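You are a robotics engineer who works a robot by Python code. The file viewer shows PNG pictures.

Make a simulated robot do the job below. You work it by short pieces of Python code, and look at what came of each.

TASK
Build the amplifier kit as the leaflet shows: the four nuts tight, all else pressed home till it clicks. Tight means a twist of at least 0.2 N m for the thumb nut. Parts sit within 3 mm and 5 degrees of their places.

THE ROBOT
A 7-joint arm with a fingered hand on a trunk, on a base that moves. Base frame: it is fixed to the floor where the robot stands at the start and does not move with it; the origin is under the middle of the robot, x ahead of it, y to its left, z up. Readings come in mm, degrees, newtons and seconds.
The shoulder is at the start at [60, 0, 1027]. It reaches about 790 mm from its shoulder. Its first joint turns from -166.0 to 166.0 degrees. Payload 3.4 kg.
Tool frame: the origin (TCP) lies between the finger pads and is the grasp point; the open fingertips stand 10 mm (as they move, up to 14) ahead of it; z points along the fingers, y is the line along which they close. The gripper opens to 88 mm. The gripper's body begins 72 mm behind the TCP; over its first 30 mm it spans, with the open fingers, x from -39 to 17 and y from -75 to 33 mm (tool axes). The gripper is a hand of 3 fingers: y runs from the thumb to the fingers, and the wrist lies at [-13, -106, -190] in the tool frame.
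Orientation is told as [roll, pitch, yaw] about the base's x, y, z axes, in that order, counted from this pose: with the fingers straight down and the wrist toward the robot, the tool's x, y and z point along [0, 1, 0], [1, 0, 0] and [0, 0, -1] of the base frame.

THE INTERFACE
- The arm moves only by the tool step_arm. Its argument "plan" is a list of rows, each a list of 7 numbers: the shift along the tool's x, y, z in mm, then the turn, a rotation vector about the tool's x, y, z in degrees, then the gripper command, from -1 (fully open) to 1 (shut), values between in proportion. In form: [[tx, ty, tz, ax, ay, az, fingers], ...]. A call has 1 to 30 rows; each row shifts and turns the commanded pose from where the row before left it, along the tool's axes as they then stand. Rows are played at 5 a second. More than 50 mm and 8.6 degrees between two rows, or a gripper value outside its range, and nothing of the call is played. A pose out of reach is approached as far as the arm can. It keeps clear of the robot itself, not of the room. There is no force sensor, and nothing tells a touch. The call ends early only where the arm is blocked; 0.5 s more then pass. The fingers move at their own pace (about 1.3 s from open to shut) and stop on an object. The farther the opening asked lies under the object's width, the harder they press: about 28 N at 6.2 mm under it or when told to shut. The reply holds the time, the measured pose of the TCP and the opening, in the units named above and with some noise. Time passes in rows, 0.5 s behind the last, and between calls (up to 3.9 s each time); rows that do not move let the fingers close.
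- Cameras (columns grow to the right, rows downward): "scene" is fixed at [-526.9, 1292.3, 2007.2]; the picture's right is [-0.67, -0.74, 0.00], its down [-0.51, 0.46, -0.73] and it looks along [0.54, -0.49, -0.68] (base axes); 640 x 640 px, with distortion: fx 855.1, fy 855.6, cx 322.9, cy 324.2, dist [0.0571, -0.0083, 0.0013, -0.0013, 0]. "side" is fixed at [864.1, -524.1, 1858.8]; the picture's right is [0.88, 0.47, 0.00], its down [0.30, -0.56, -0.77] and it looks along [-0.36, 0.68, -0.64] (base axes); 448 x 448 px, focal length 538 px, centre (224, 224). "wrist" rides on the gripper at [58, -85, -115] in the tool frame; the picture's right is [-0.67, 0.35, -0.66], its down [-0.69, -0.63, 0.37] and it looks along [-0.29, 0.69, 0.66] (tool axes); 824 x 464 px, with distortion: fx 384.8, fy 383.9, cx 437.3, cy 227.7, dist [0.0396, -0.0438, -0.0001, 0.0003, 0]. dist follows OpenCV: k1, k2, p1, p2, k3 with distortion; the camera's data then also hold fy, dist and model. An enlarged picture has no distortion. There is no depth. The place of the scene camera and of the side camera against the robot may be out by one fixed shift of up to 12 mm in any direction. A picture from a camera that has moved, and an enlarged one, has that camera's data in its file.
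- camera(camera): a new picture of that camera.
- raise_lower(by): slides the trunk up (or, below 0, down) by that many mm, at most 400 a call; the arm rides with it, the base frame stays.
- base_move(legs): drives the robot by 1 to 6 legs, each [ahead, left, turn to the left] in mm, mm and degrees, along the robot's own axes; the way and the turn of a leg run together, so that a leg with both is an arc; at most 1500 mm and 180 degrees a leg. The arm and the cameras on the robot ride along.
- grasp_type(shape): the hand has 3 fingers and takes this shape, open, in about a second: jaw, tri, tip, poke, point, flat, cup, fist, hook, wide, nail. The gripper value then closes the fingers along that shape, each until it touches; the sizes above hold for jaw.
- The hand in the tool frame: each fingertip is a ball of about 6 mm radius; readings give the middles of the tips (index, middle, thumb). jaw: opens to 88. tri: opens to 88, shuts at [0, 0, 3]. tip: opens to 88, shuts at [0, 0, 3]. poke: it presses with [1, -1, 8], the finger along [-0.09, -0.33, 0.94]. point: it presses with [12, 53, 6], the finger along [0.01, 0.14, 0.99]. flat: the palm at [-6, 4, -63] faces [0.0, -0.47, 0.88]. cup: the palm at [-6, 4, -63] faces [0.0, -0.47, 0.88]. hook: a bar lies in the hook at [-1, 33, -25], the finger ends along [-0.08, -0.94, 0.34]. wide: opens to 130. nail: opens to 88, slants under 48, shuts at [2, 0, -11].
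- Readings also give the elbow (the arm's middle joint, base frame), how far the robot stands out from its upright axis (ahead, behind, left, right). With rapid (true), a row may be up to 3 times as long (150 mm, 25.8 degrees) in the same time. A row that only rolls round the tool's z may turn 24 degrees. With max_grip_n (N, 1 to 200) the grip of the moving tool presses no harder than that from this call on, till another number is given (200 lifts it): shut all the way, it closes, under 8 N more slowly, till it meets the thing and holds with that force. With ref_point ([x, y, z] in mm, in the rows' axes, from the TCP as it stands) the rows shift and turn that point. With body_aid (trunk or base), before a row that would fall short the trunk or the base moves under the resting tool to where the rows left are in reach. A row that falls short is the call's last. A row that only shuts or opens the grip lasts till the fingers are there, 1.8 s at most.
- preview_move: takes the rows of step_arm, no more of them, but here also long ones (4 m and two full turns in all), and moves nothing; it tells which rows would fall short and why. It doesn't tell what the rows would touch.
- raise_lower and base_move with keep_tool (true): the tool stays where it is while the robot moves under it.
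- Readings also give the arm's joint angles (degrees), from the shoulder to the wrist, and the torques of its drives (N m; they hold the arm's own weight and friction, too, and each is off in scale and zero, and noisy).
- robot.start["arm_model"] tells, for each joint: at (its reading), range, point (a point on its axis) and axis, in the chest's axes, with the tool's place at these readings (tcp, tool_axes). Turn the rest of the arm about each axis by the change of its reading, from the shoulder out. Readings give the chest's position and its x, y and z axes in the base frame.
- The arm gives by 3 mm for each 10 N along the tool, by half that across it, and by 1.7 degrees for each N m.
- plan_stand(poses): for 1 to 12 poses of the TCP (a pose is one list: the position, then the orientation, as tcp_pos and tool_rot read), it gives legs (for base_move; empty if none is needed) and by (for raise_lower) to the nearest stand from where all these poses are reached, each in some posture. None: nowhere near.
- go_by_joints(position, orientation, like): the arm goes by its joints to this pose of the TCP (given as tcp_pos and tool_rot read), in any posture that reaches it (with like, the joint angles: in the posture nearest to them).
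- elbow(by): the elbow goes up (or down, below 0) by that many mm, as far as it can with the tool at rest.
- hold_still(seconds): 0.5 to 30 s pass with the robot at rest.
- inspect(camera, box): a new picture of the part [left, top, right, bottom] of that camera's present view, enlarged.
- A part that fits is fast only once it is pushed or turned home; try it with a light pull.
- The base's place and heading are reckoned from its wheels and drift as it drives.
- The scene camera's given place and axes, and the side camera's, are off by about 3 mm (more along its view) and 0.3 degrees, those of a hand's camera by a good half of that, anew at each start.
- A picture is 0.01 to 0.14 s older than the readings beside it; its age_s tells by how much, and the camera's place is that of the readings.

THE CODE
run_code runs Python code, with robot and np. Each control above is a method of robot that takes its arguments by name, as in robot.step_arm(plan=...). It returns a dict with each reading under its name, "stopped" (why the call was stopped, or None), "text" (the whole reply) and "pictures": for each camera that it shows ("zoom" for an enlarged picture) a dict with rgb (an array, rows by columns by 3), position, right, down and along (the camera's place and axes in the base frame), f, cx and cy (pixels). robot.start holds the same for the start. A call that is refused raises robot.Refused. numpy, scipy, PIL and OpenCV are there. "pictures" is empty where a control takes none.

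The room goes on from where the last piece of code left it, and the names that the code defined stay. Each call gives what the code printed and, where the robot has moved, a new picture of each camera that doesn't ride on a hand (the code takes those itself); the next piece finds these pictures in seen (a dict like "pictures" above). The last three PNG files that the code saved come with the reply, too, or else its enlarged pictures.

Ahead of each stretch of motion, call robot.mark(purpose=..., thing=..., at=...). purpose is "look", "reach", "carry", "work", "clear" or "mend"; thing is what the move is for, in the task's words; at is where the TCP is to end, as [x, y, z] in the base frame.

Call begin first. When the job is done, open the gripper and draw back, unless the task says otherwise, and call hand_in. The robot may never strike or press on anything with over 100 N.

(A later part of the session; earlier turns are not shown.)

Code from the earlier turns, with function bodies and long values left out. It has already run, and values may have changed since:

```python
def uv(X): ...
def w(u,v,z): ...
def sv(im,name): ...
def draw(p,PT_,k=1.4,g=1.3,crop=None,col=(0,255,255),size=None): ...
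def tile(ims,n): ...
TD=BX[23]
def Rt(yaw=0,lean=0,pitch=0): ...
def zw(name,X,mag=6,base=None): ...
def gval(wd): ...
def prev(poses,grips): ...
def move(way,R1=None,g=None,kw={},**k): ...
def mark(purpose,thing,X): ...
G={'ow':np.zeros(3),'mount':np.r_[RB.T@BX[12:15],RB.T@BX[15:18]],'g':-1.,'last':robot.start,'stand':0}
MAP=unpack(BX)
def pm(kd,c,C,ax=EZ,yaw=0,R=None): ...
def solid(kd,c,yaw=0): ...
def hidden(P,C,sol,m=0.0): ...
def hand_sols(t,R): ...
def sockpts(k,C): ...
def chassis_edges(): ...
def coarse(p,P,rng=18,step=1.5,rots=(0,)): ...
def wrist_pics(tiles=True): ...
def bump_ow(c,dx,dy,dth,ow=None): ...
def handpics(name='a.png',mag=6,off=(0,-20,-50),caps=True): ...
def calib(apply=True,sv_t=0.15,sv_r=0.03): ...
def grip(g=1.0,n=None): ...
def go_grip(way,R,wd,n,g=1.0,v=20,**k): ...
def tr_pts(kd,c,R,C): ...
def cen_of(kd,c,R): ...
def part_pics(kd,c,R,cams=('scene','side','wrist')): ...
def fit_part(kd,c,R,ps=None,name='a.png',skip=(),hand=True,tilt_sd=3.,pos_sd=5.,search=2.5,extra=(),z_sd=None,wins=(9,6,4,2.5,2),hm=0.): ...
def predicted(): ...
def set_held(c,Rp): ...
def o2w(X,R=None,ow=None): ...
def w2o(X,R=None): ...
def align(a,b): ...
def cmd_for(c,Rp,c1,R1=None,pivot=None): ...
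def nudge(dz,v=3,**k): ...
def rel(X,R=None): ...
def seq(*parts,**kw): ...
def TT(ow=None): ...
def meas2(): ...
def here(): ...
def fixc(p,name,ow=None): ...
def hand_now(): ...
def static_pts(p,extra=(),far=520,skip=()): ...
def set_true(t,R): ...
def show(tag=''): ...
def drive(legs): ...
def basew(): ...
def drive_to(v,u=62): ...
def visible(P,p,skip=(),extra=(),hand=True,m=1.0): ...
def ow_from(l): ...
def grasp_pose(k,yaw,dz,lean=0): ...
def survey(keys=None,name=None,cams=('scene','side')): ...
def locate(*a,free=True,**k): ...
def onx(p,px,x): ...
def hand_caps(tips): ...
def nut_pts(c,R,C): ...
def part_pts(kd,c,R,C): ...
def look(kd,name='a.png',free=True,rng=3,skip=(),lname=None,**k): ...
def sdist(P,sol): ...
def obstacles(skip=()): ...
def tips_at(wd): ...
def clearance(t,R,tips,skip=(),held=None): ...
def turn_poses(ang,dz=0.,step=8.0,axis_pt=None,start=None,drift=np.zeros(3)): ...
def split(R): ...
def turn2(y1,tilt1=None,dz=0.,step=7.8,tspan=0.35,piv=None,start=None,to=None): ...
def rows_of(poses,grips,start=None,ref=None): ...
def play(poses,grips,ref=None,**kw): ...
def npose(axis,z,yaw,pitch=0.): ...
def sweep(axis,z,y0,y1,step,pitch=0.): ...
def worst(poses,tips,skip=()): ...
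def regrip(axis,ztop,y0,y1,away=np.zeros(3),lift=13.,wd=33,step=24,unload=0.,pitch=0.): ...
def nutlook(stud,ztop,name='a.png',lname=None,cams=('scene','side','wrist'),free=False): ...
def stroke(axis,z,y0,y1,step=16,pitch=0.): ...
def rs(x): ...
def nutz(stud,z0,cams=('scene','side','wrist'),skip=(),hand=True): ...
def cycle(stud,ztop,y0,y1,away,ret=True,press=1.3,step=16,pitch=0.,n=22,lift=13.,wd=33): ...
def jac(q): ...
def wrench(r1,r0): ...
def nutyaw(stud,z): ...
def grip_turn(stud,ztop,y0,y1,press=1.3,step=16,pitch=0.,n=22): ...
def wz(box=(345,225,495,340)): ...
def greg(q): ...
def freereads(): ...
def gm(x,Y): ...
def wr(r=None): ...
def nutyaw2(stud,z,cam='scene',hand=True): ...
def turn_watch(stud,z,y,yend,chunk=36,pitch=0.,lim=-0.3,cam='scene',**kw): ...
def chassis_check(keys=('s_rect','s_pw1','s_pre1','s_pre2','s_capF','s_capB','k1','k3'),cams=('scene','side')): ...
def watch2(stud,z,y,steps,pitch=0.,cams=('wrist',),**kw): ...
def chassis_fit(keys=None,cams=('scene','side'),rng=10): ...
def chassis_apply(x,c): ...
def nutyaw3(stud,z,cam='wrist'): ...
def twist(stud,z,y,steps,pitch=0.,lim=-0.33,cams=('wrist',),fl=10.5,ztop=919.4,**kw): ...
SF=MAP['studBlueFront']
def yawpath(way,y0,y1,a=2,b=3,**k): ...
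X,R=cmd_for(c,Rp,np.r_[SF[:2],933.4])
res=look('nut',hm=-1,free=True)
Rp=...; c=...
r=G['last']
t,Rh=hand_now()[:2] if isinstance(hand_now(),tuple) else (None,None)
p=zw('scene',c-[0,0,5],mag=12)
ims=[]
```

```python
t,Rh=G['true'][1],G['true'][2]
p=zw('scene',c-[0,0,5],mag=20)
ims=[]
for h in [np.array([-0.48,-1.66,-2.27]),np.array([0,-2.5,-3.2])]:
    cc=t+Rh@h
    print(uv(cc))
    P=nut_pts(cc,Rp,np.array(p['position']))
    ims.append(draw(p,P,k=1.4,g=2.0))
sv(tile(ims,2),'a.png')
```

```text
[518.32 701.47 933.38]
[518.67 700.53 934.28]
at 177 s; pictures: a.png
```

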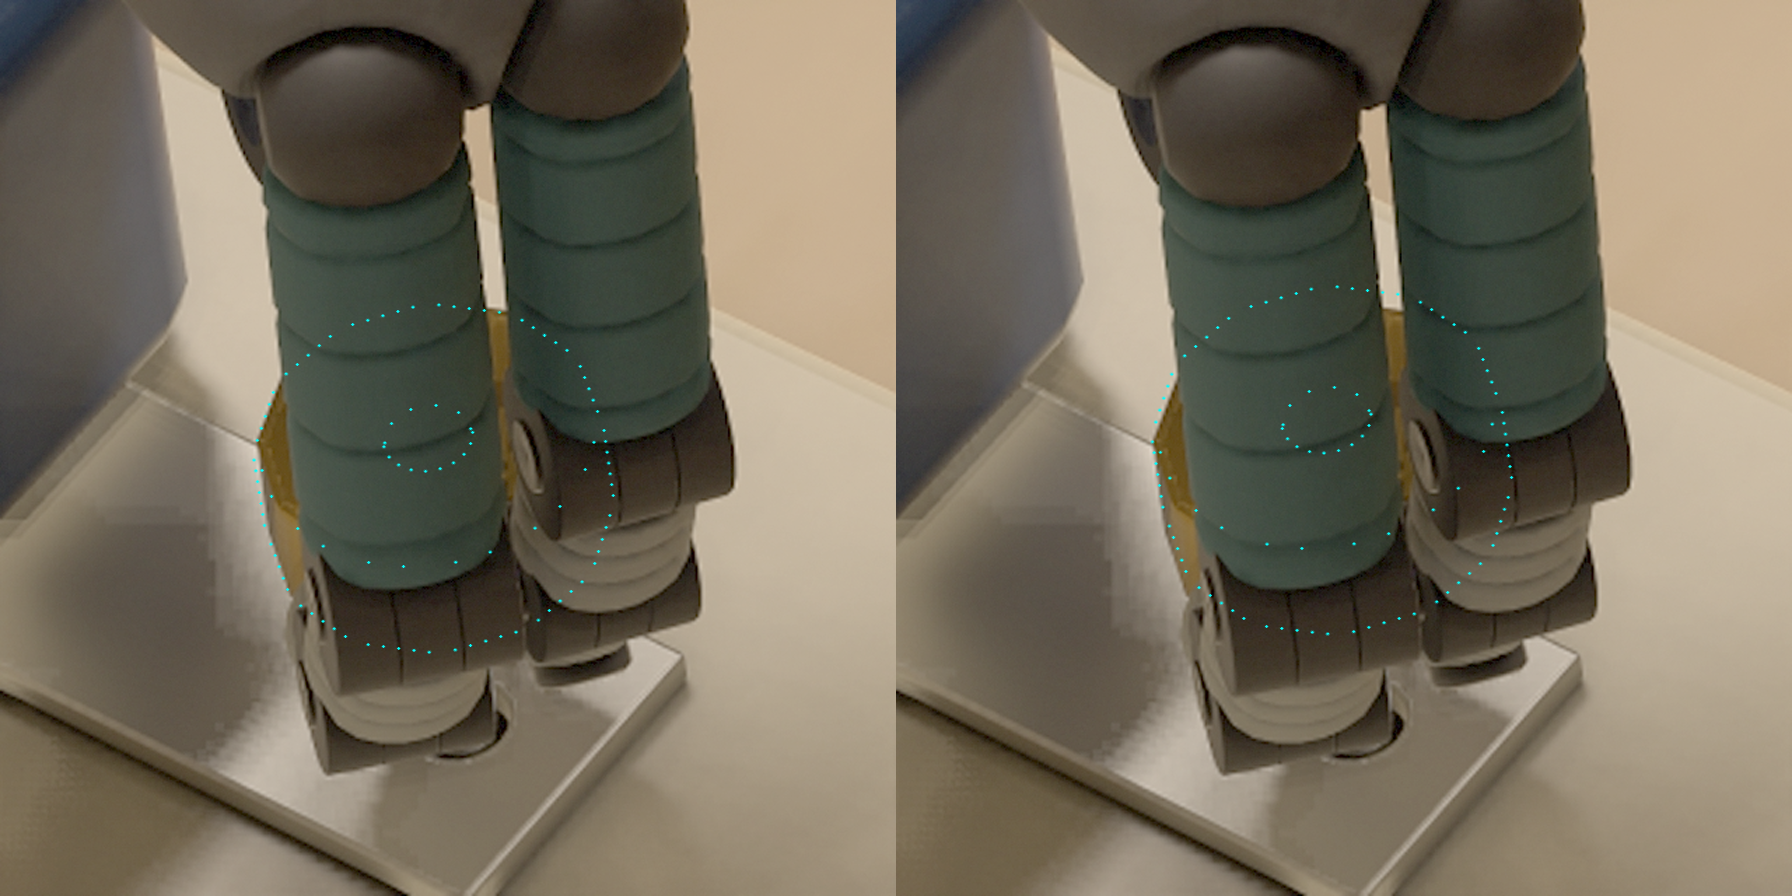

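```python
c=t+Rh@np.array([-0.45,-1.7,-2.3]); set_held(c,Rp)
w0=wr(); print('free',w0)
X1,R1=cmd_for(c,Rp,np.r_[SF[:2],932.8])
X2=X1-[0,0,10.6]
move([X1,X2],R1,v=4,rad=0.8,rspan=(0,0.2))
print(wr())
c,Rp=look('nut',hm=-1,free=False)
```

```text
free [-0.62 -0.3   0.86 -0.02  0.01 -0.01]
[-0.32 -0.44 -0.78  0.   -0.    0.  ]
locate: tcp uv [516.82 703.91 920.62] rpy [ -1.76  -2.06 140.35] shift [1.67 0.32 0.03] rot [ 0.07 -0.01  0.13] (0.22, 0.91) n 117 sd [0.03 0.15 0.18] ('true-cmd', array([0.49, 0.35, 0.67]))
part nut uv [518.25 702.58 923.71] lean to u,v (deg) [0.11 1.42] yaw 154.49 (0.45, 0.8) sd [0.12 0.12 0.16 0.56 0.69 1.44] [('scene', 11), ('side', 73), ('wrist', 64)]
in hand [ 0.01 -1.83 -3.16] tilt [-2.93  2.88]
at 178 s; pictures: scene, side, a.png
```

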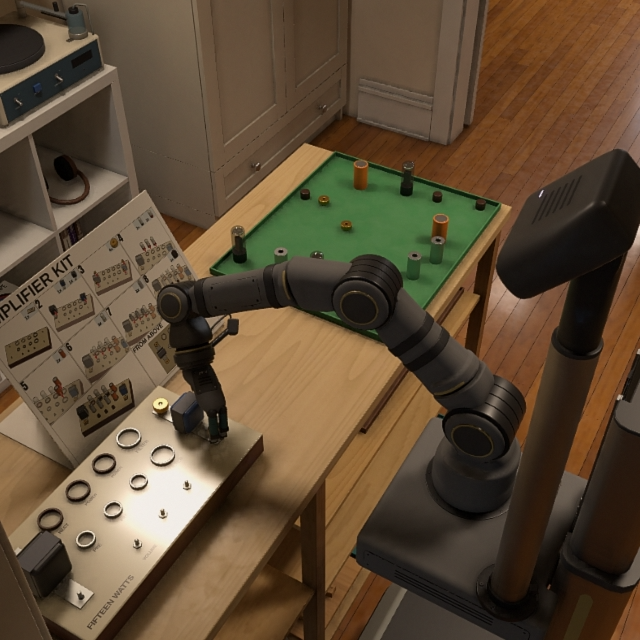

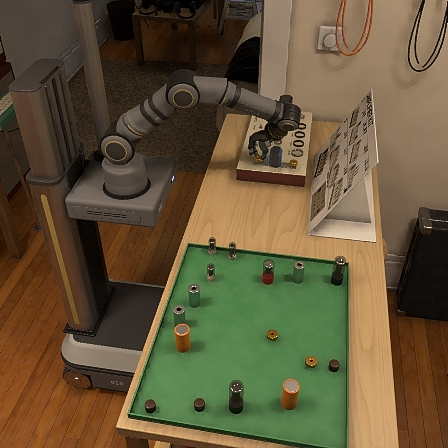

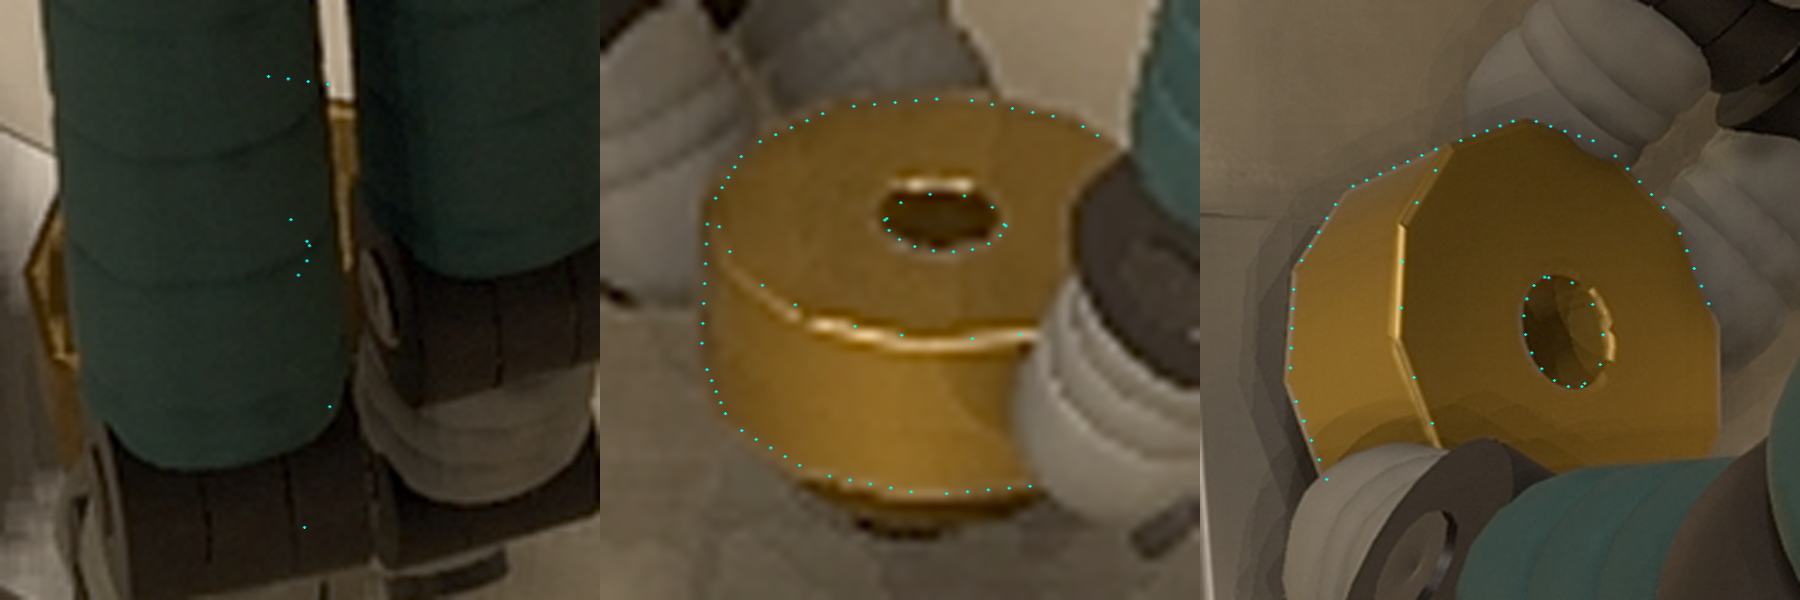

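```python
print(here()); print(G['cmd']); print(npose(SF,918.4,140))
P=sweep(SF,918.4,140,70,16); print(len(P),P[0],P[-1])
P=stroke(SF,918.4,140,70); print(type(P),len(P)); print(P[0] if len(P)>2 else [len(x) for x in P])
P=turn2(70,None,-1.5); print(type(P),len(P)); print(P[0],P[-1])
print(split(here()[1]))
print(tips_at(34))
print(clearance(*o2w(*npose(SF,918.4,70)),tips_at(25),skip=()))
```

```text
(array([265.78, 831.84, 920.62]), array([[-0.36, -0.93, -0.02],
       [-0.93,  0.36,  0.04],
       [-0.03,  0.04, -1.  ]]))
(array([266.44, 827.94, 919.87]), array([[-0.37, -0.93, -0.02],
       [-0.93,  0.37,  0.05],
       [-0.03,  0.04, -1.  ]]))
(array([267.19, 827.19, 921.33]), array([[-0.37, -0.93,  0.  ],
       [-0.93,  0.37,  0.  ],
       [ 0.  ,  0.  , -1.  ]]))
5 (array([267.12, 827.45, 921.33]), array([[-0.58, -0.81,  0.  ],
       [-0.81,  0.58,  0.  ],
       [ 0.  ,  0.  , -1.  ]])) (array([267.46, 828.46, 921.33]), array([[-1.  ,  0.03,  0.  ],
       [ 0.03,  1.  ,  0.  ],
       [ 0.  ,  0.  , -1.  ]]))
<class 'tuple'> 2
[6, 6]
<class 'list'> 9
(array([266.54, 828.16, 919.71]), array([[-0.49, -0.87, -0.02],
       [-0.87,  0.49,  0.05],
       [-0.03,  0.04, -1.  ]])) (array([268.1 , 829.11, 918.37]), array([[-1.  ,  0.03,  0.03],
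       [ 0.03,  1.  ,  0.04],
       [-0.03,  0.04, -1.  ]]))
(np.float64(140.31343347338463), array([-2.06, -1.76, -0.  ]))
[[  5.   22.7   3. ]
 [ -9.3  23.    3. ]
 [  0.  -23.    2.5]]
(9.9, 'blue', 8)
at 178 s; pictures: none, as the robot has not moved
```

```python
mark('work','thumb nut',np.r_[SF[:2],919.0])
P=turn2(68,None,-1.2)
play(P,[1.0]*len(P))
print(wr()); show()
c,Rp=look('nut',hm=-1,free=False)
```

```text
[-0.56  0.83 -1.13 -0.01 -0.01 -0.05]
 t 180.5 tcp uv [517.28 705.66 920.21] rpy [-1.86 -1.97 67.97] meas-cmd [-1.03  1.55  1.46] [-0.3   0.07 -0.07] open 18.4 tips [[4.2, 13.8, 2.9], [-10.5, 12.6, 3.8], [-0.2, -17.3, 2.0]] 
locate: tcp uv [517.81 704.72 920.48] rpy [-2.33 -2.02 68.16] shift [ 0.52 -0.94  0.28] rot [ 0.03 -0.47  0.18] (0.42, 0.75) n 635 sd [0.1  0.09 0.19] ('true-cmd', array([-0.52,  0.6 ,  1.73]))
part nut uv [517.54 703.26 923.11] lean to u,v (deg) [0.79 0.24] yaw 84.16 (0.46, 0.79) sd [0.07 0.06 0.08 0.49 0.48 1.18] [('scene', 81), ('side', 66), ('wrist', 63)]
in hand [-0.4  -1.37 -2.66] tilt [-2.97  2.54]
at 181 s; pictures: scene, side, a.png
```

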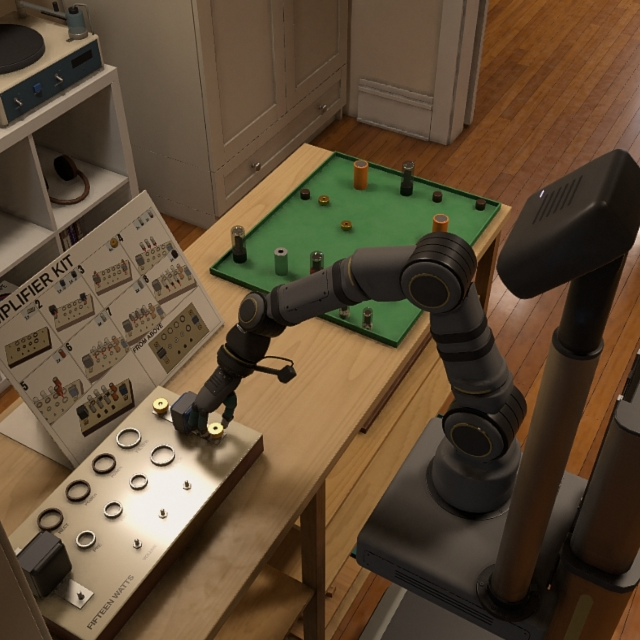

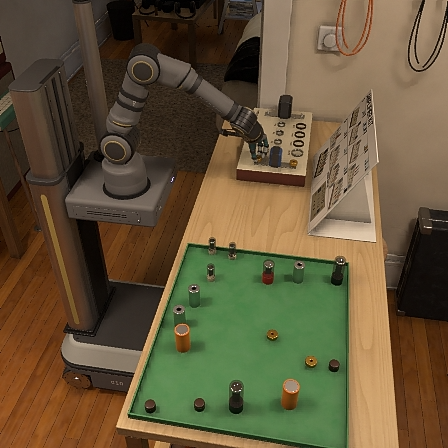

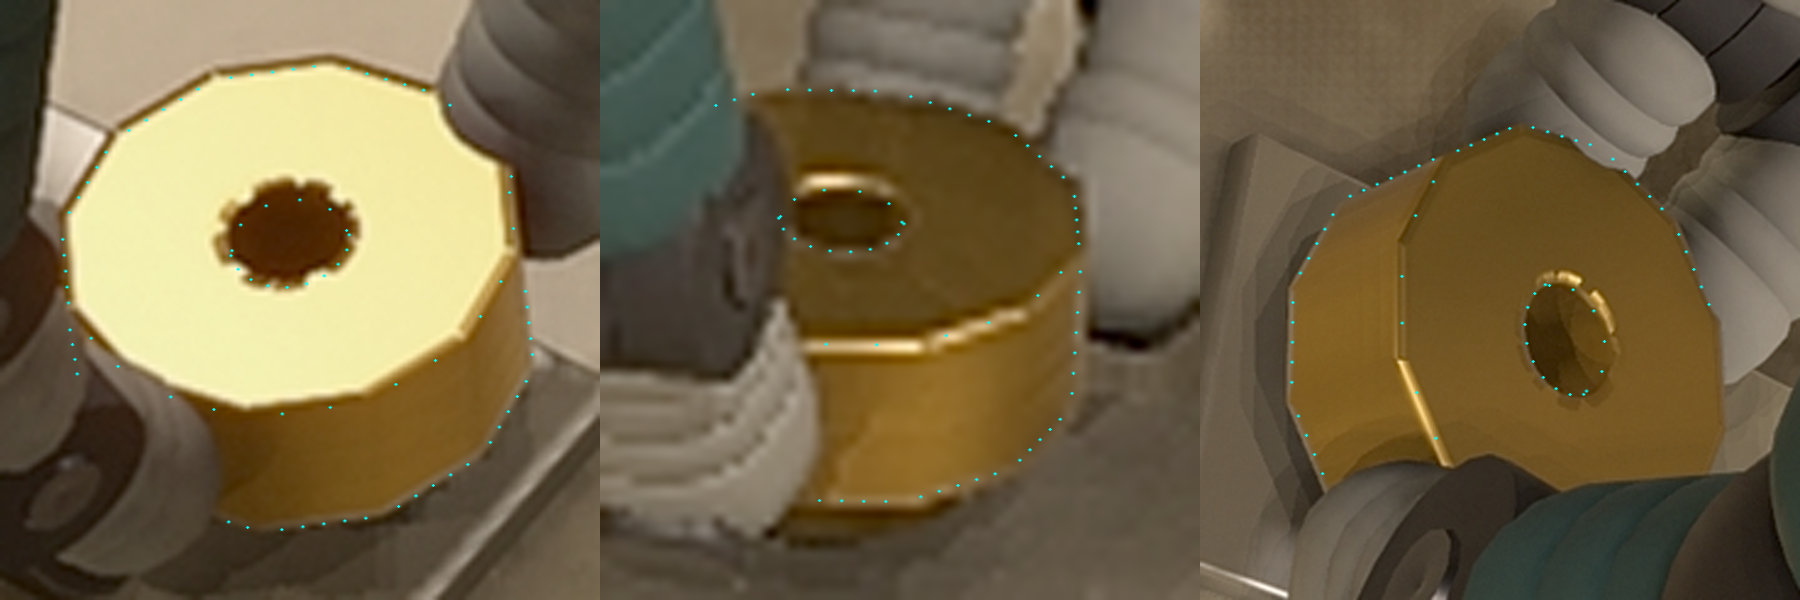

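```python
def opose(stud,z,yaw,phi,r,TH=np.array([0,-23.5,2.4])):
    """odometry pose with the thumb tip at angle phi (deg, table frame, from +u ccw) and radius r from the stud, at height z"""
    R=Rt(yaw)
    a=np.radians(phi+TD)
    X=np.r_[stud[:2]+r*np.array([np.cos(a),np.sin(a)]),z]
    return w2o(X-R@TH,R)
for yaw in (60,68,75,85,95,105,115):
    P=[opose(SF,918,yaw,ph,18.5) for ph in range(0,360,15)]
    print(yaw,worst(P,tips_at(34)))
print(gval(34))
t,R=here(); print(uv(t+R@np.array([0,-23.5,2.4]))-uv(SF))
```

```text
60 (-8.6, 'blue', 6, 60)
68 (-2.3, 'blue', 6, 68)
75 (3.1, 'blue', 6, 75)
85 (10.3, 'blue', 6, 85)
95 (10.1, 'blue', 10, 95)
105 (9.2, 'blue', 10, 105)
115 (8.3, 'blue', 10, 115)
0.2272727272727273
[ -8.74 -19.73  -0.06]
at 181 s; pictures: none, as the robot has not moved
```

```python
g34=gval(34)
t0,R0=here()
Xo,Ro=o2w(*opose(SF,918.0,90,-90,22.6))
seq(('g',g34),dict(way=[Xo],R1=Ro,g=g34,v=5))
locate(3,extra=[solid('nut',np.r_[SF[:2],923.1])],free=True,name='loc.png')
print(nutz(SF,923.1)); show()
```

```text
locate: tcp uv [516.67 704.58 921.67] rpy [ 0.06 -0.05 89.92] shift [-0.52  0.04  0.73] rot [-0.08 -0.01  0.03] (0.35, 0.79) n 333 sd [0.08 0.1  0.2 ] 
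[('scene', ((0.27, 0.81), np.float64(923.21), np.float64(23.4), np.float64(0.02), 79)), ('side', ((0.21, 1.0), np.float64(923.52), np.float64(18.7), np.float64(-0.19), 35)), ('wrist', ((0.53, 0.77), np.float64(924.64), np.float64(12.6), np.float64(-0.74), 60))]
[('scene', ((0.27, 0.81), np.float64(923.21), np.float64(23.4), np.float64(0.02), 79)), ('side', ((0.21, 1.0), np.float64(923.52), np.float64(18.7), np.float64(-0.19), 35)), ('wrist', ((0.53, 0.77), np.float64(924.64), np.float64(12.6), np.float64(-0.74), 60))]
 t 182.9 tcp uv [516.67 704.58 921.67] rpy [ 0.06 -0.05 89.92] meas-cmd [0. 0. 0.] [ 0.07  0.06 -0.08] open 33.6 tips [[5.0, 23.4, 2.6], [-10.2, 24.1, 4.4], [0.6, -22.0, 1.3]]
at 183 s; pictures: scene, side, loc.png
```

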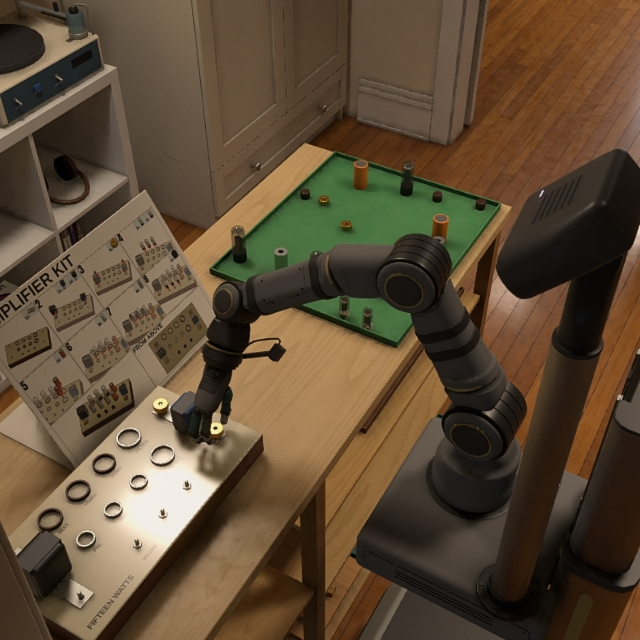

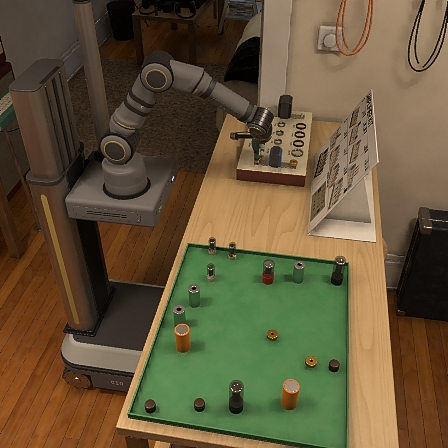

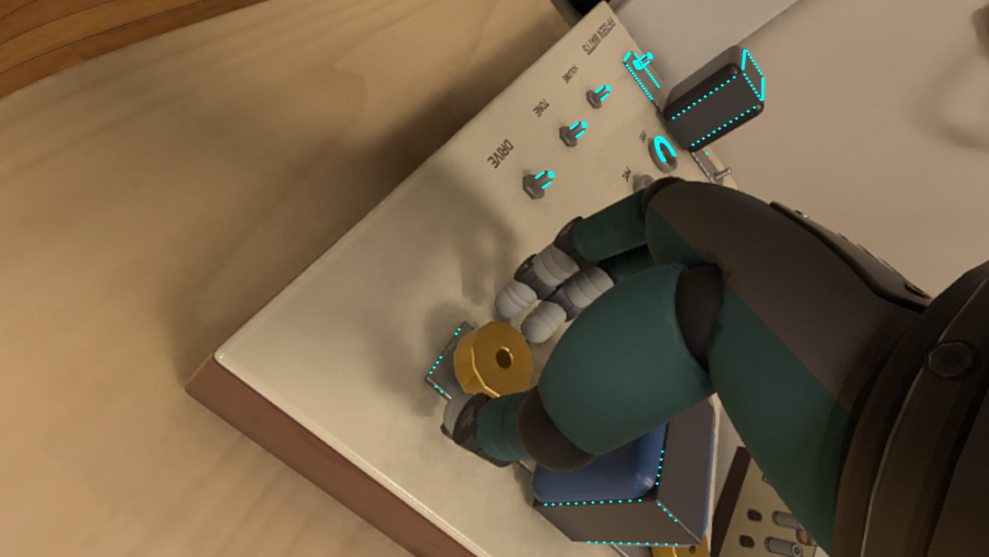

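```python
TH=np.array([0,-22.9,2.0])
def orbit(stud,ztop,yaw,phi0,turns,r=16.6,r0=None,rend=None,n=16,sink=1.45,zmin=919.4,dzt=3.5):
    N=int(round(turns*n)); P=[]
    for i in range(1,N+1):
        rr=r
        if r0 is not None and i<3: rr=r0+(r-r0)*[0,0.55,0.9][i]
        if rend is not None and i>N-2: rr=r+(rend-r)*(0.4 if i==N-1 else 1.0)
        z=max(ztop-sink*i/n,zmin)-dzt
        P.append(opose(stud,z,yaw,phi0-360.0*i/n,rr,TH))
    return P
P=orbit(SF,923.2,90,-90,1.0,r0=22)
print(worst(P,tips_at(34)))
play(P,[g34]*len(P))
print(wr()); show()
r_=nutz(SF,922)
```

```text
(12.4, 'blue', 10, 90)
[-0.02 -0.58  0.79  0.02 -0.01  0.02]
 t 186.7 tcp uv [517.97 709.41 920.23] rpy [ 0.09 -0.01 89.86] meas-cmd [ 0.03  0.41 -0.02] [-0.02  0.09 -0.14] open 33.9 tips [[5.0, 23.4, 2.6], [-8.5, 23.7, 3.8], [-0.9, -24.2, 2.0]] 
[('scene', ((0.22, 0.84), np.float64(921.93), np.float64(27.6), np.float64(-0.01), 94)), ('side', ((0.22, 1.0), np.float64(923.14), np.float64(24.5), np.float64(-0.18), 45)), ('wrist', ((0.6, 0.31), np.float64(924.95), np.float64(13.6), np.float64(-1.77), 61))]
at 187 s; pictures: scene, side, 2312_zoom.png, 2313_zoom.png, 2316_zoom.png
```

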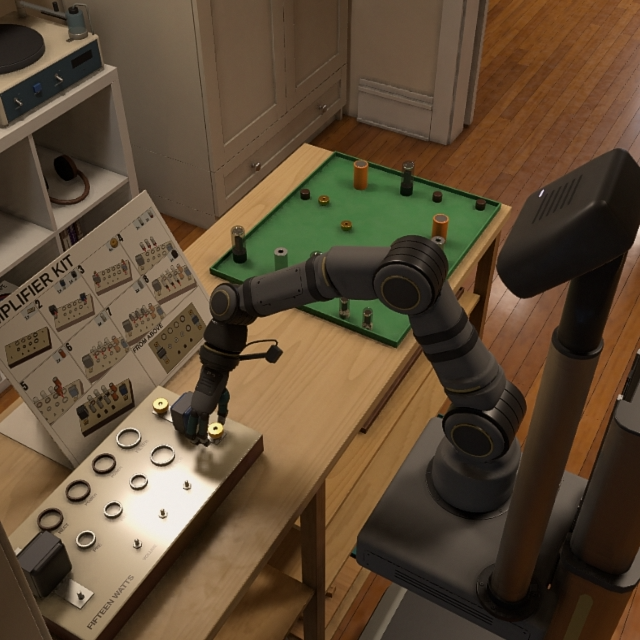

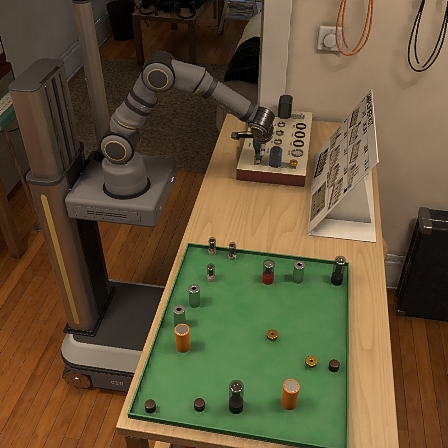

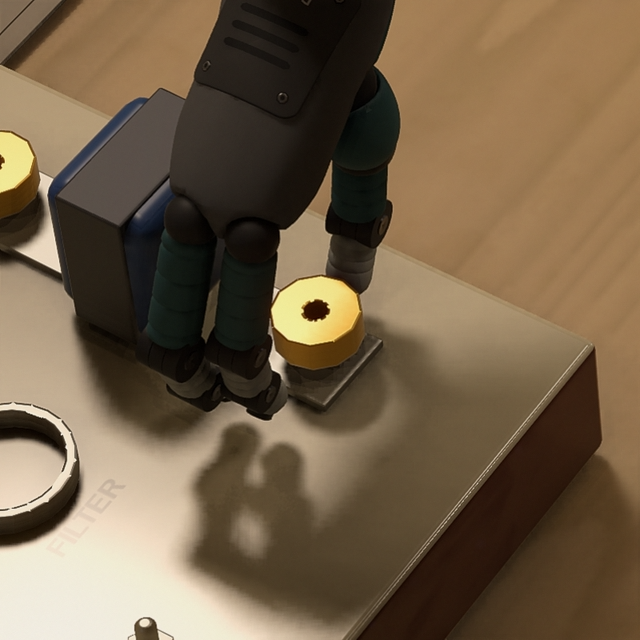

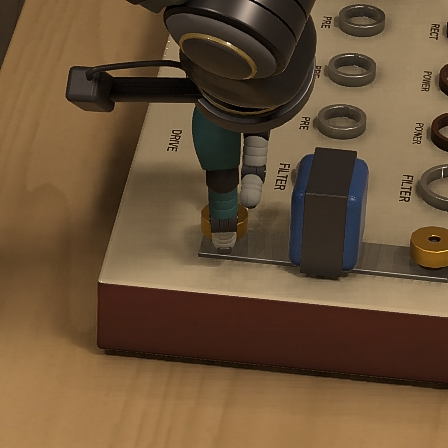

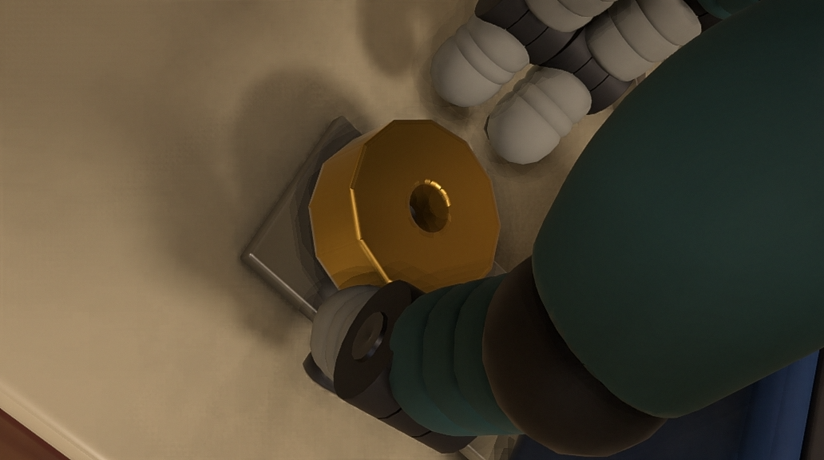

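```python
def orbit2(stud,ztop,y0,y1,phi0,phi1,r=16.6,r0=None,n=16,sink=1.44,zmin=919.4,dzt=3.5,yspan=0.4):
    N=int(round((phi0-phi1)/360*n)); P=[]
    for i in range(1,N+1):
        rr=r
        if r0 is not None and i<3: rr=r0+(r-r0)*[0,0.6,0.95][i]
        ph=phi0+(phi1-phi0)*i/N
        s=np.clip((i/N-(1-yspan))/yspan,0,1); s=s*s*(3-2*s)
        z=max(ztop-sink*(phi0-ph)/360,zmin)-dzt
        P.append(opose(stud,z,y0+(y1-y0)*s,ph,rr,TH))
    return P
P=orbit2(SF,921.9,90,128,-90,-772)
P.append(npose(SF,914.6,128))
print(len(P),worst(P,tips_at(34)))
print(prev(P[:30],[g34]*30))
play(P,[g34]*len(P))
print(wr()); show()
r_=nutz(SF,919.6)
locate(3,extra=[solid('nut',np.r_[SF[:2],919.4])],free=True,name='loc.png')
```

```text
31 (8.5, 'blue', 10, 125)
every row is in reach
fingertips at the last pose, as now bent (base frame): [[242.0, 840.0, 914.0], [250.0, 852.0, 913.0], [284.0, 818.0, 915.0]]
[-0.36 -0.79  0.9  -0.01  0.02  0.01]
 t 193.6 tcp uv [517.4  702.46 917.97] rpy [ -0.2    0.26 127.91] meas-cmd [ 0.58 -0.38  0.37] [ 0.02 -0.33 -0.09] open 33.8 tips [[5.0, 23.4, 2.6], [-8.5, 23.7, 3.8], [-0.4, -23.9, 2.0]] 
[('scene', None), ('side', ((0.37, 0.96), np.float64(922.86), np.float64(3.0), np.float64(0.02), 69)), ('wrist', ((0.52, 0.66), np.float64(924.26), np.float64(29.9), np.float64(-2.1), 65))]
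locate: tcp uv [518.18 702.97 918.04] rpy [ -0.02  -0.01 127.92] shift [0.78 0.51 0.07] rot [-0.    0.33  0.01] (0.25, 0.94) n 33 sd [0.07 0.4  0.32]
at 194 s; pictures: scene, side, loc.png
```

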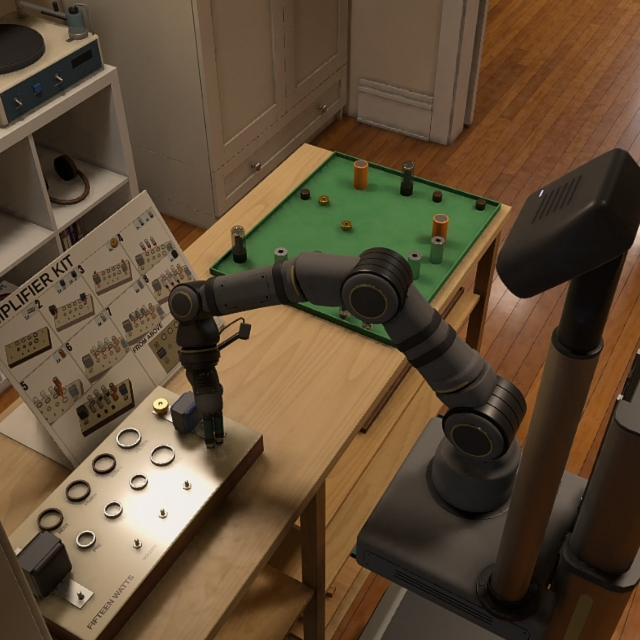

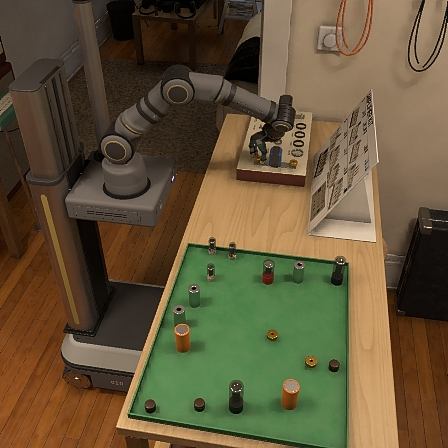

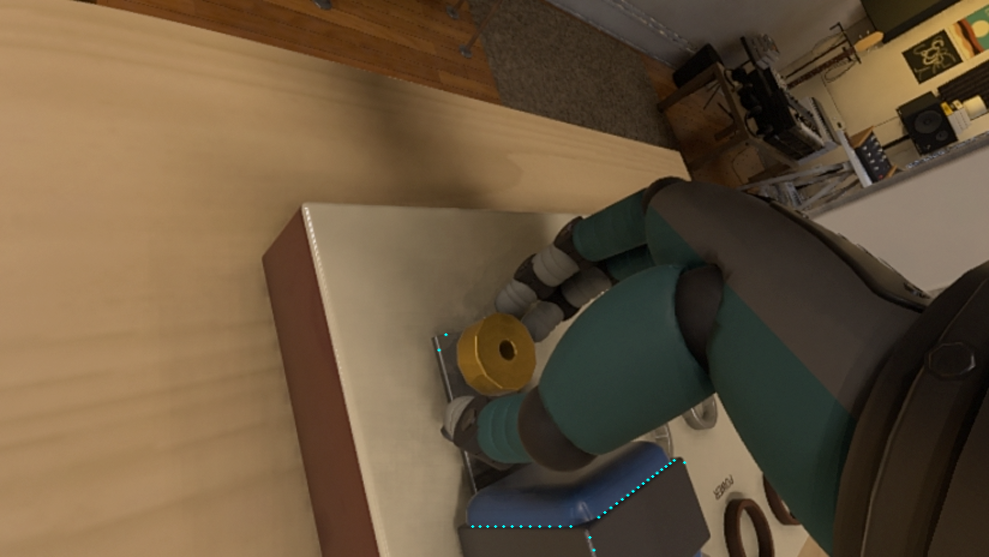

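```python
c0=np.r_[SF[:2],922.0]
c,Rp=fit_part('nut',c0,np.eye(3),name='a.png',hm=-1,search=3)[:2]
p1=zw('side',w(575,702,910),mag=6); p2=zw('wrist',c0-[0,0,8],mag=5)
sv(tile([draw(p1,np.zeros((0,6)),k=2,g=1.4,size=(900,900)),draw(p2,np.zeros((0,6)),k=1.1,g=1.6,size=(900,900))],2),'b.png')
```

```text
part nut uv [518.1  700.89 924.19] lean to u,v (deg) [ 0.27 -0.07] yaw -3.14 (0.37, 0.83) sd [0.08 0.14 0.18 0.42 0.51 1.25] [('scene', 14), ('side', 75), ('wrist', 73)]
Traceback (most recent call last):
  File "code95", line 4, in <module>
    sv(tile([draw(p1,np.zeros((0,6)),k=2,g=1.4,size=(900,900)),draw(p2,np.zeros((0,6)),k=1.1,g=1.6,size=(900,900))],2),'b.png')
             ~~~~^^^^^^^^^^^^^^^^^^^^^^^^^^^^^^^^^^^^^^^^^^^^^
  File "code12", line 65, in draw
    if size: k=size/im.shape[0]
               ~~~~^~~~~~~~~~~~
TypeError: unsupported operand type(s) for /: 'tuple' and 'int'
at 194 s; pictures: a.png
```

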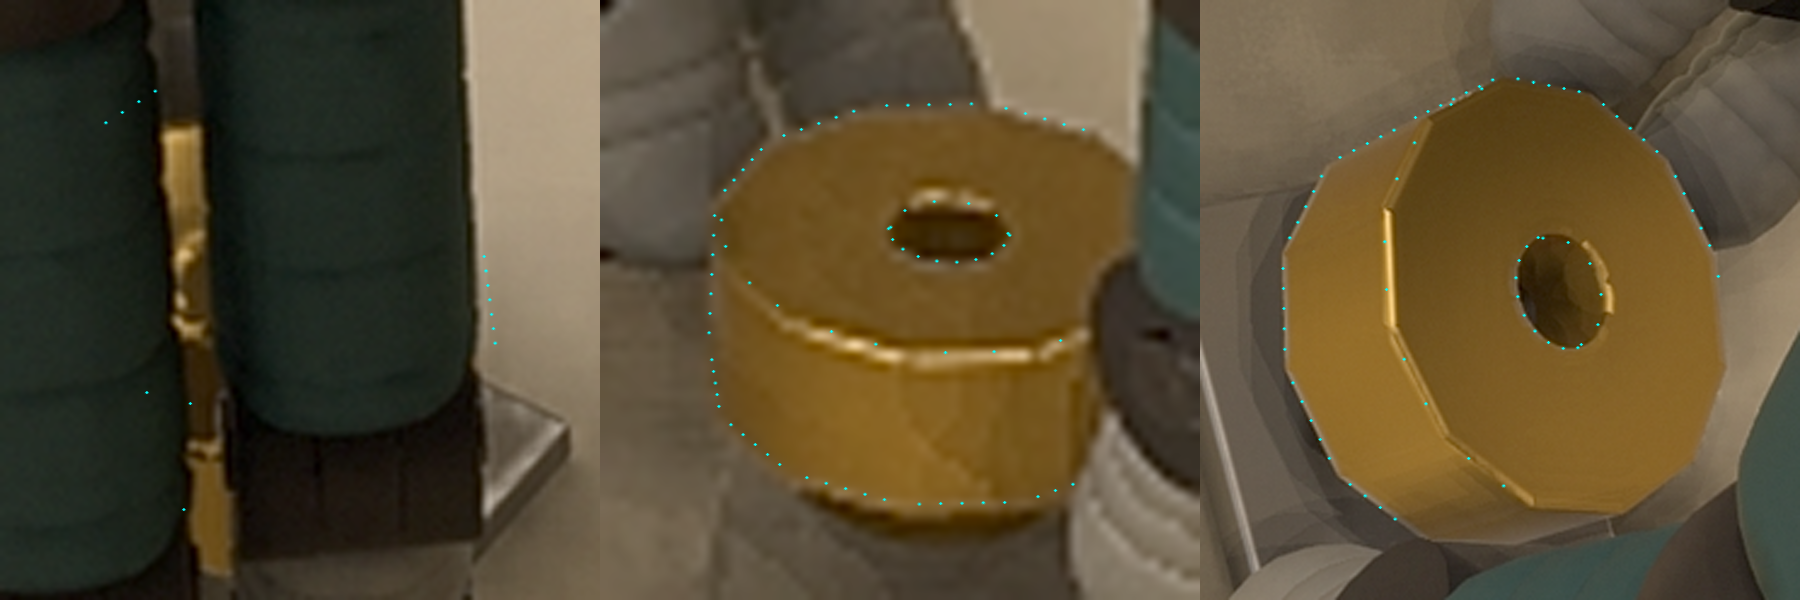

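```python
def sidez(stud,z0,cam='side',k=2):
    out=[]
    import io,contextlib
    for i in range(k):
        with contextlib.redirect_stdout(io.StringIO()):
            r=nutz(stud,z0,cams=(cam,))
        if r[0][1] is None: continue
        z0=float(r[0][1][1]); out.append((round(z0,2),round(float(r[0][1][2]),1),r[0][1][0],r[0][1][4]))
    return out
print(sidez(SF,922.8))
def wravg(n=3):
    return np.mean([wr(robot.camera(camera='side')) if False else wr() for i in range(1)],0)
P=orbit2(SF,922.8,128,128,-52,-142,r=14.6,r0=22.0,sink=0)
print(worst(P,tips_at(34)))
r=play(P,[g34]*len(P))
print(wr()); show()
print(sidez(SF,922.6))
```

```text
[(922.86, 2.6, (0.38, 0.97), 71), (922.87, 2.8, (0.36, 0.96), 71)]
(20.7, 'blue', 10, 128)
[ 0.53  2.15 -0.09  0.   -0.01  0.06]
 t 194.9 tcp uv [491.99 712.86 920.55] rpy [ -0.17   0.23 127.79] meas-cmd [-0.33  1.11 -0.75] [ 0.01 -0.29 -0.2 ] open 33.8 tips [[5.0, 23.4, 2.6], [-8.5, 23.7, 3.8], [2.0, -24.5, 2.9]] 
[(922.82, 23.9, (0.36, 1.0), 58), (922.83, 24.6, (0.32, 1.0), 56)]
at 195 s; pictures: scene, side, 2441_zoom.png, 2446_zoom.png, 2466_zoom.png
```

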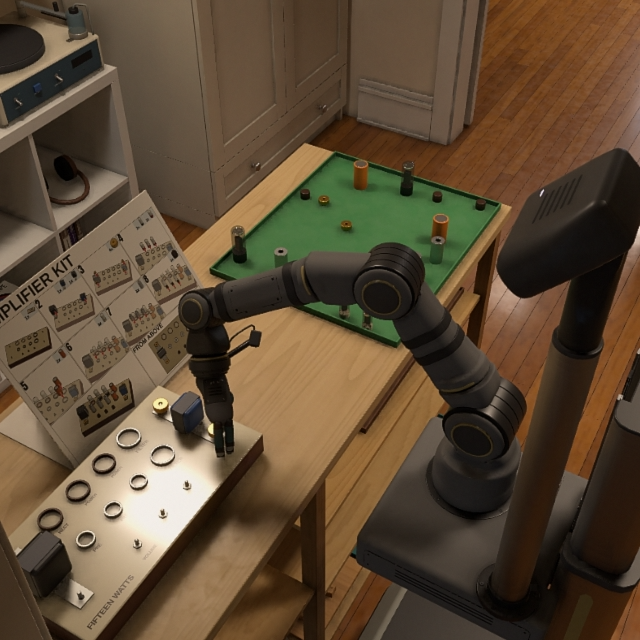

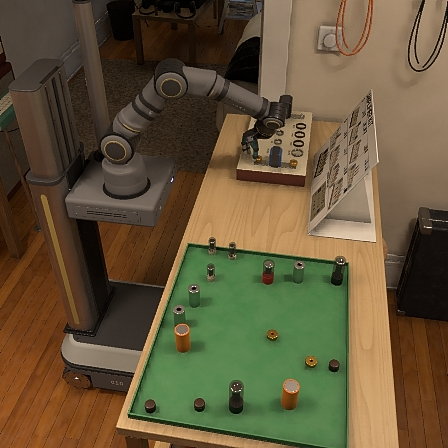

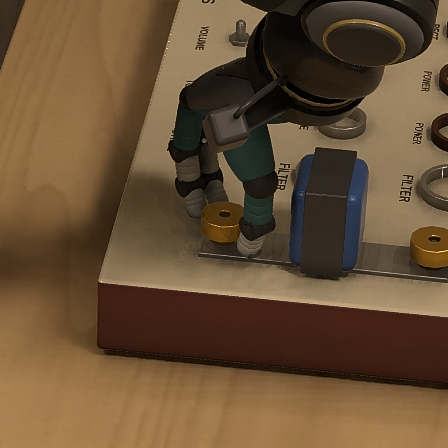

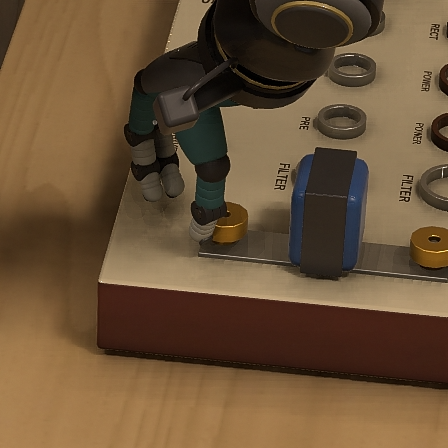

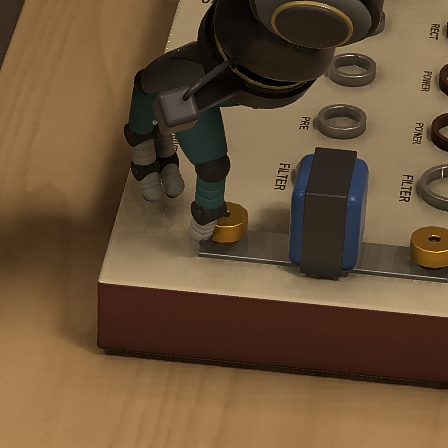

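```python
W0=np.array([-0.4,-0.5,0.85,0,0,0])
def fnt(phi):
    f=wr()-W0; a=np.radians(phi)
    n=-(f[0]*np.cos(a)+f[1]*np.sin(a)); tt=f[0]*np.sin(a)-f[1]*np.cos(a)
    print('phi',phi,'N %.1f T %.1f Fz %.1f'%(n,tt,f[2]),'thumb',G['last']['fingertips'][2])
P=orbit2(SF,922.3,128,128,-142,-232,r=12.0,r0=14.6,sink=0)
r=play(P,[g34]*len(P)); fnt(-232)
print(sidez(SF,922.6))
```

```text
phi -232 N 2.8 T 2.2 Fz -2.1 thumb [-4.2, -17.0, 1.5]
[(922.41, 21.7, (0.43, 0.98), 93), (922.41, 21.5, (0.42, 0.97), 93)]
at 196 s; pictures: scene, side, 2488_zoom.png, 2508_zoom.png
```

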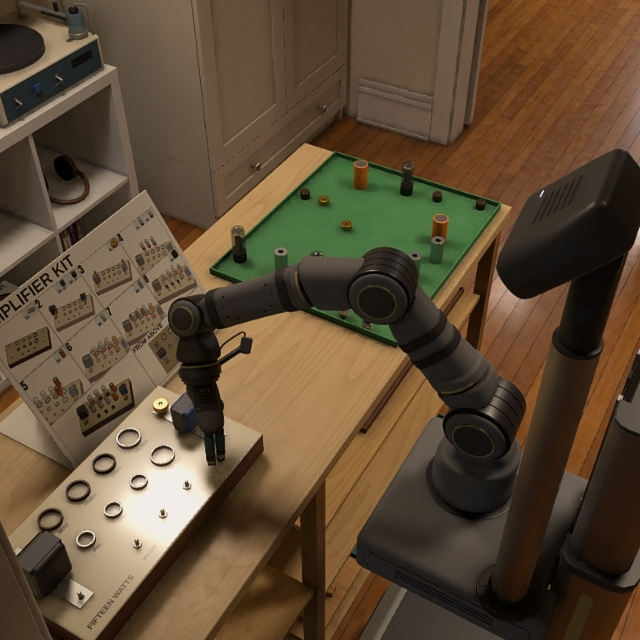

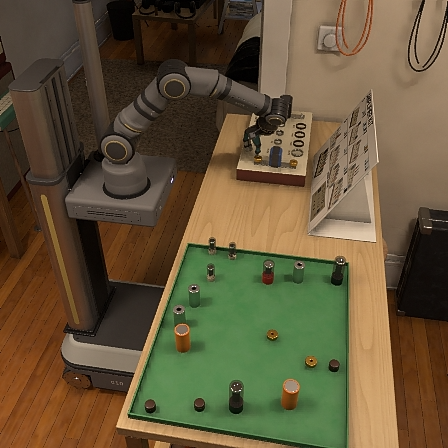

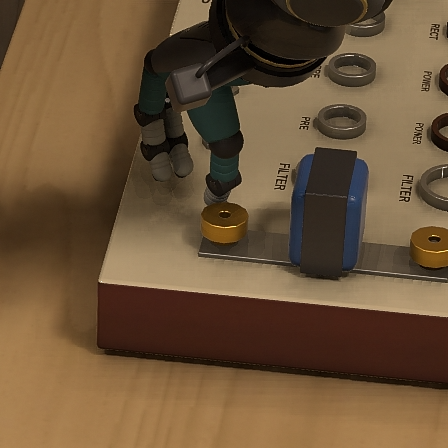

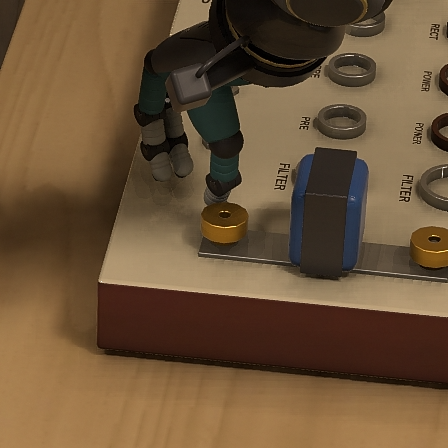

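```python
P=orbit2(SF,921.8,128,128,-232,-592,r=11.5,dzt=3.5)
r=play(P,[g34]*len(P)); fnt(-232)
print(sidez(SF,921.0)); print(sidez(SF,922.2,k=1))
```

```text
phi -232 N 5.0 T 4.0 Fz -3.5 thumb [-2.2, -16.0, 1.1]
[(921.48, 24.8, (0.46, 1.0), 93), (921.5, 26.0, (0.47, 1.0), 94)]
[(921.48, 26.6, (0.4, 0.99), 92)]
at 200 s; pictures: scene, side, 2530_zoom.png, 2550_zoom.png, 2569_zoom.png
```

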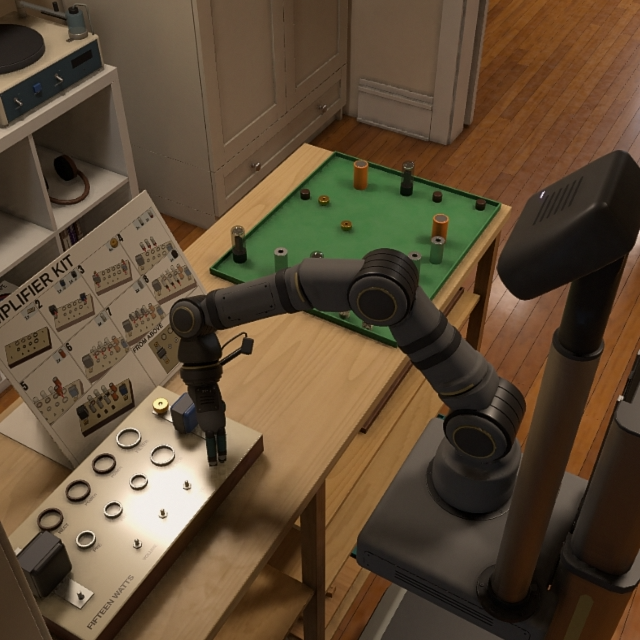

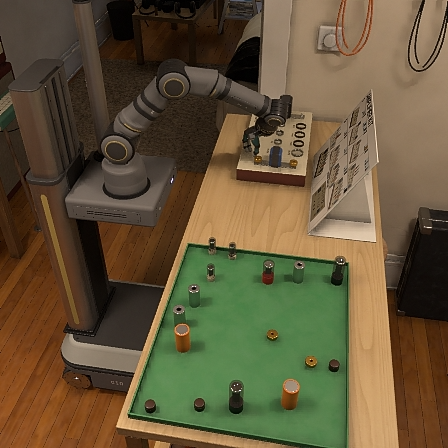

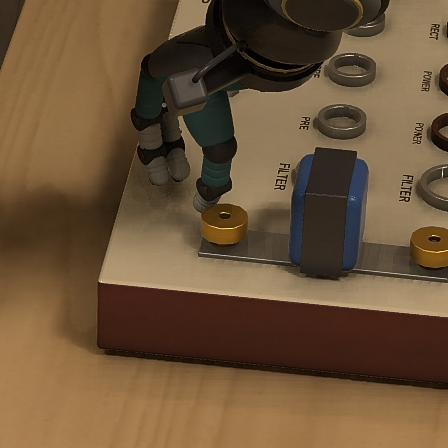

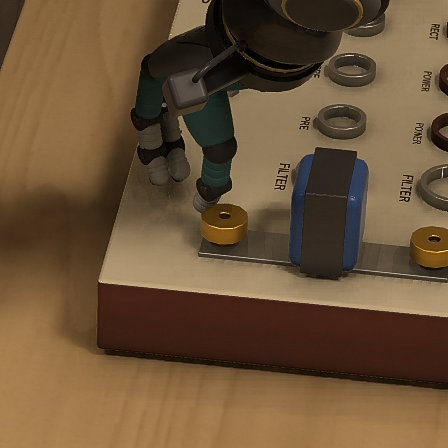

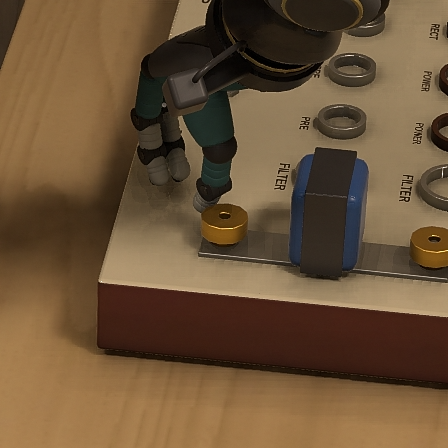

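```python
print('seated',sidez(MAP['studBlueBack'],919.4))
P=orbit2(SF,921.2,128,128,-232,-232-720,r=11.5,dzt=3.5,sink=1.0,n=15)
r=play(P,[g34]*len(P)); fnt(-232)
print(sidez(SF,919.8))
```

```text
seated [(919.78, 14.0, (0.32, 0.93), 58), (919.78, 14.6, (0.3, 0.93), 58)]
phi -232 N 4.0 T 3.6 Fz -3.0 thumb [-2.2, -16.0, 1.1]
[(919.9, 15.5, (0.48, 0.95), 97), (919.89, 15.4, (0.45, 0.96), 97)]
at 207 s; pictures: scene, side, 2608_zoom.png, 2629_zoom.png, 2649_zoom.png
```

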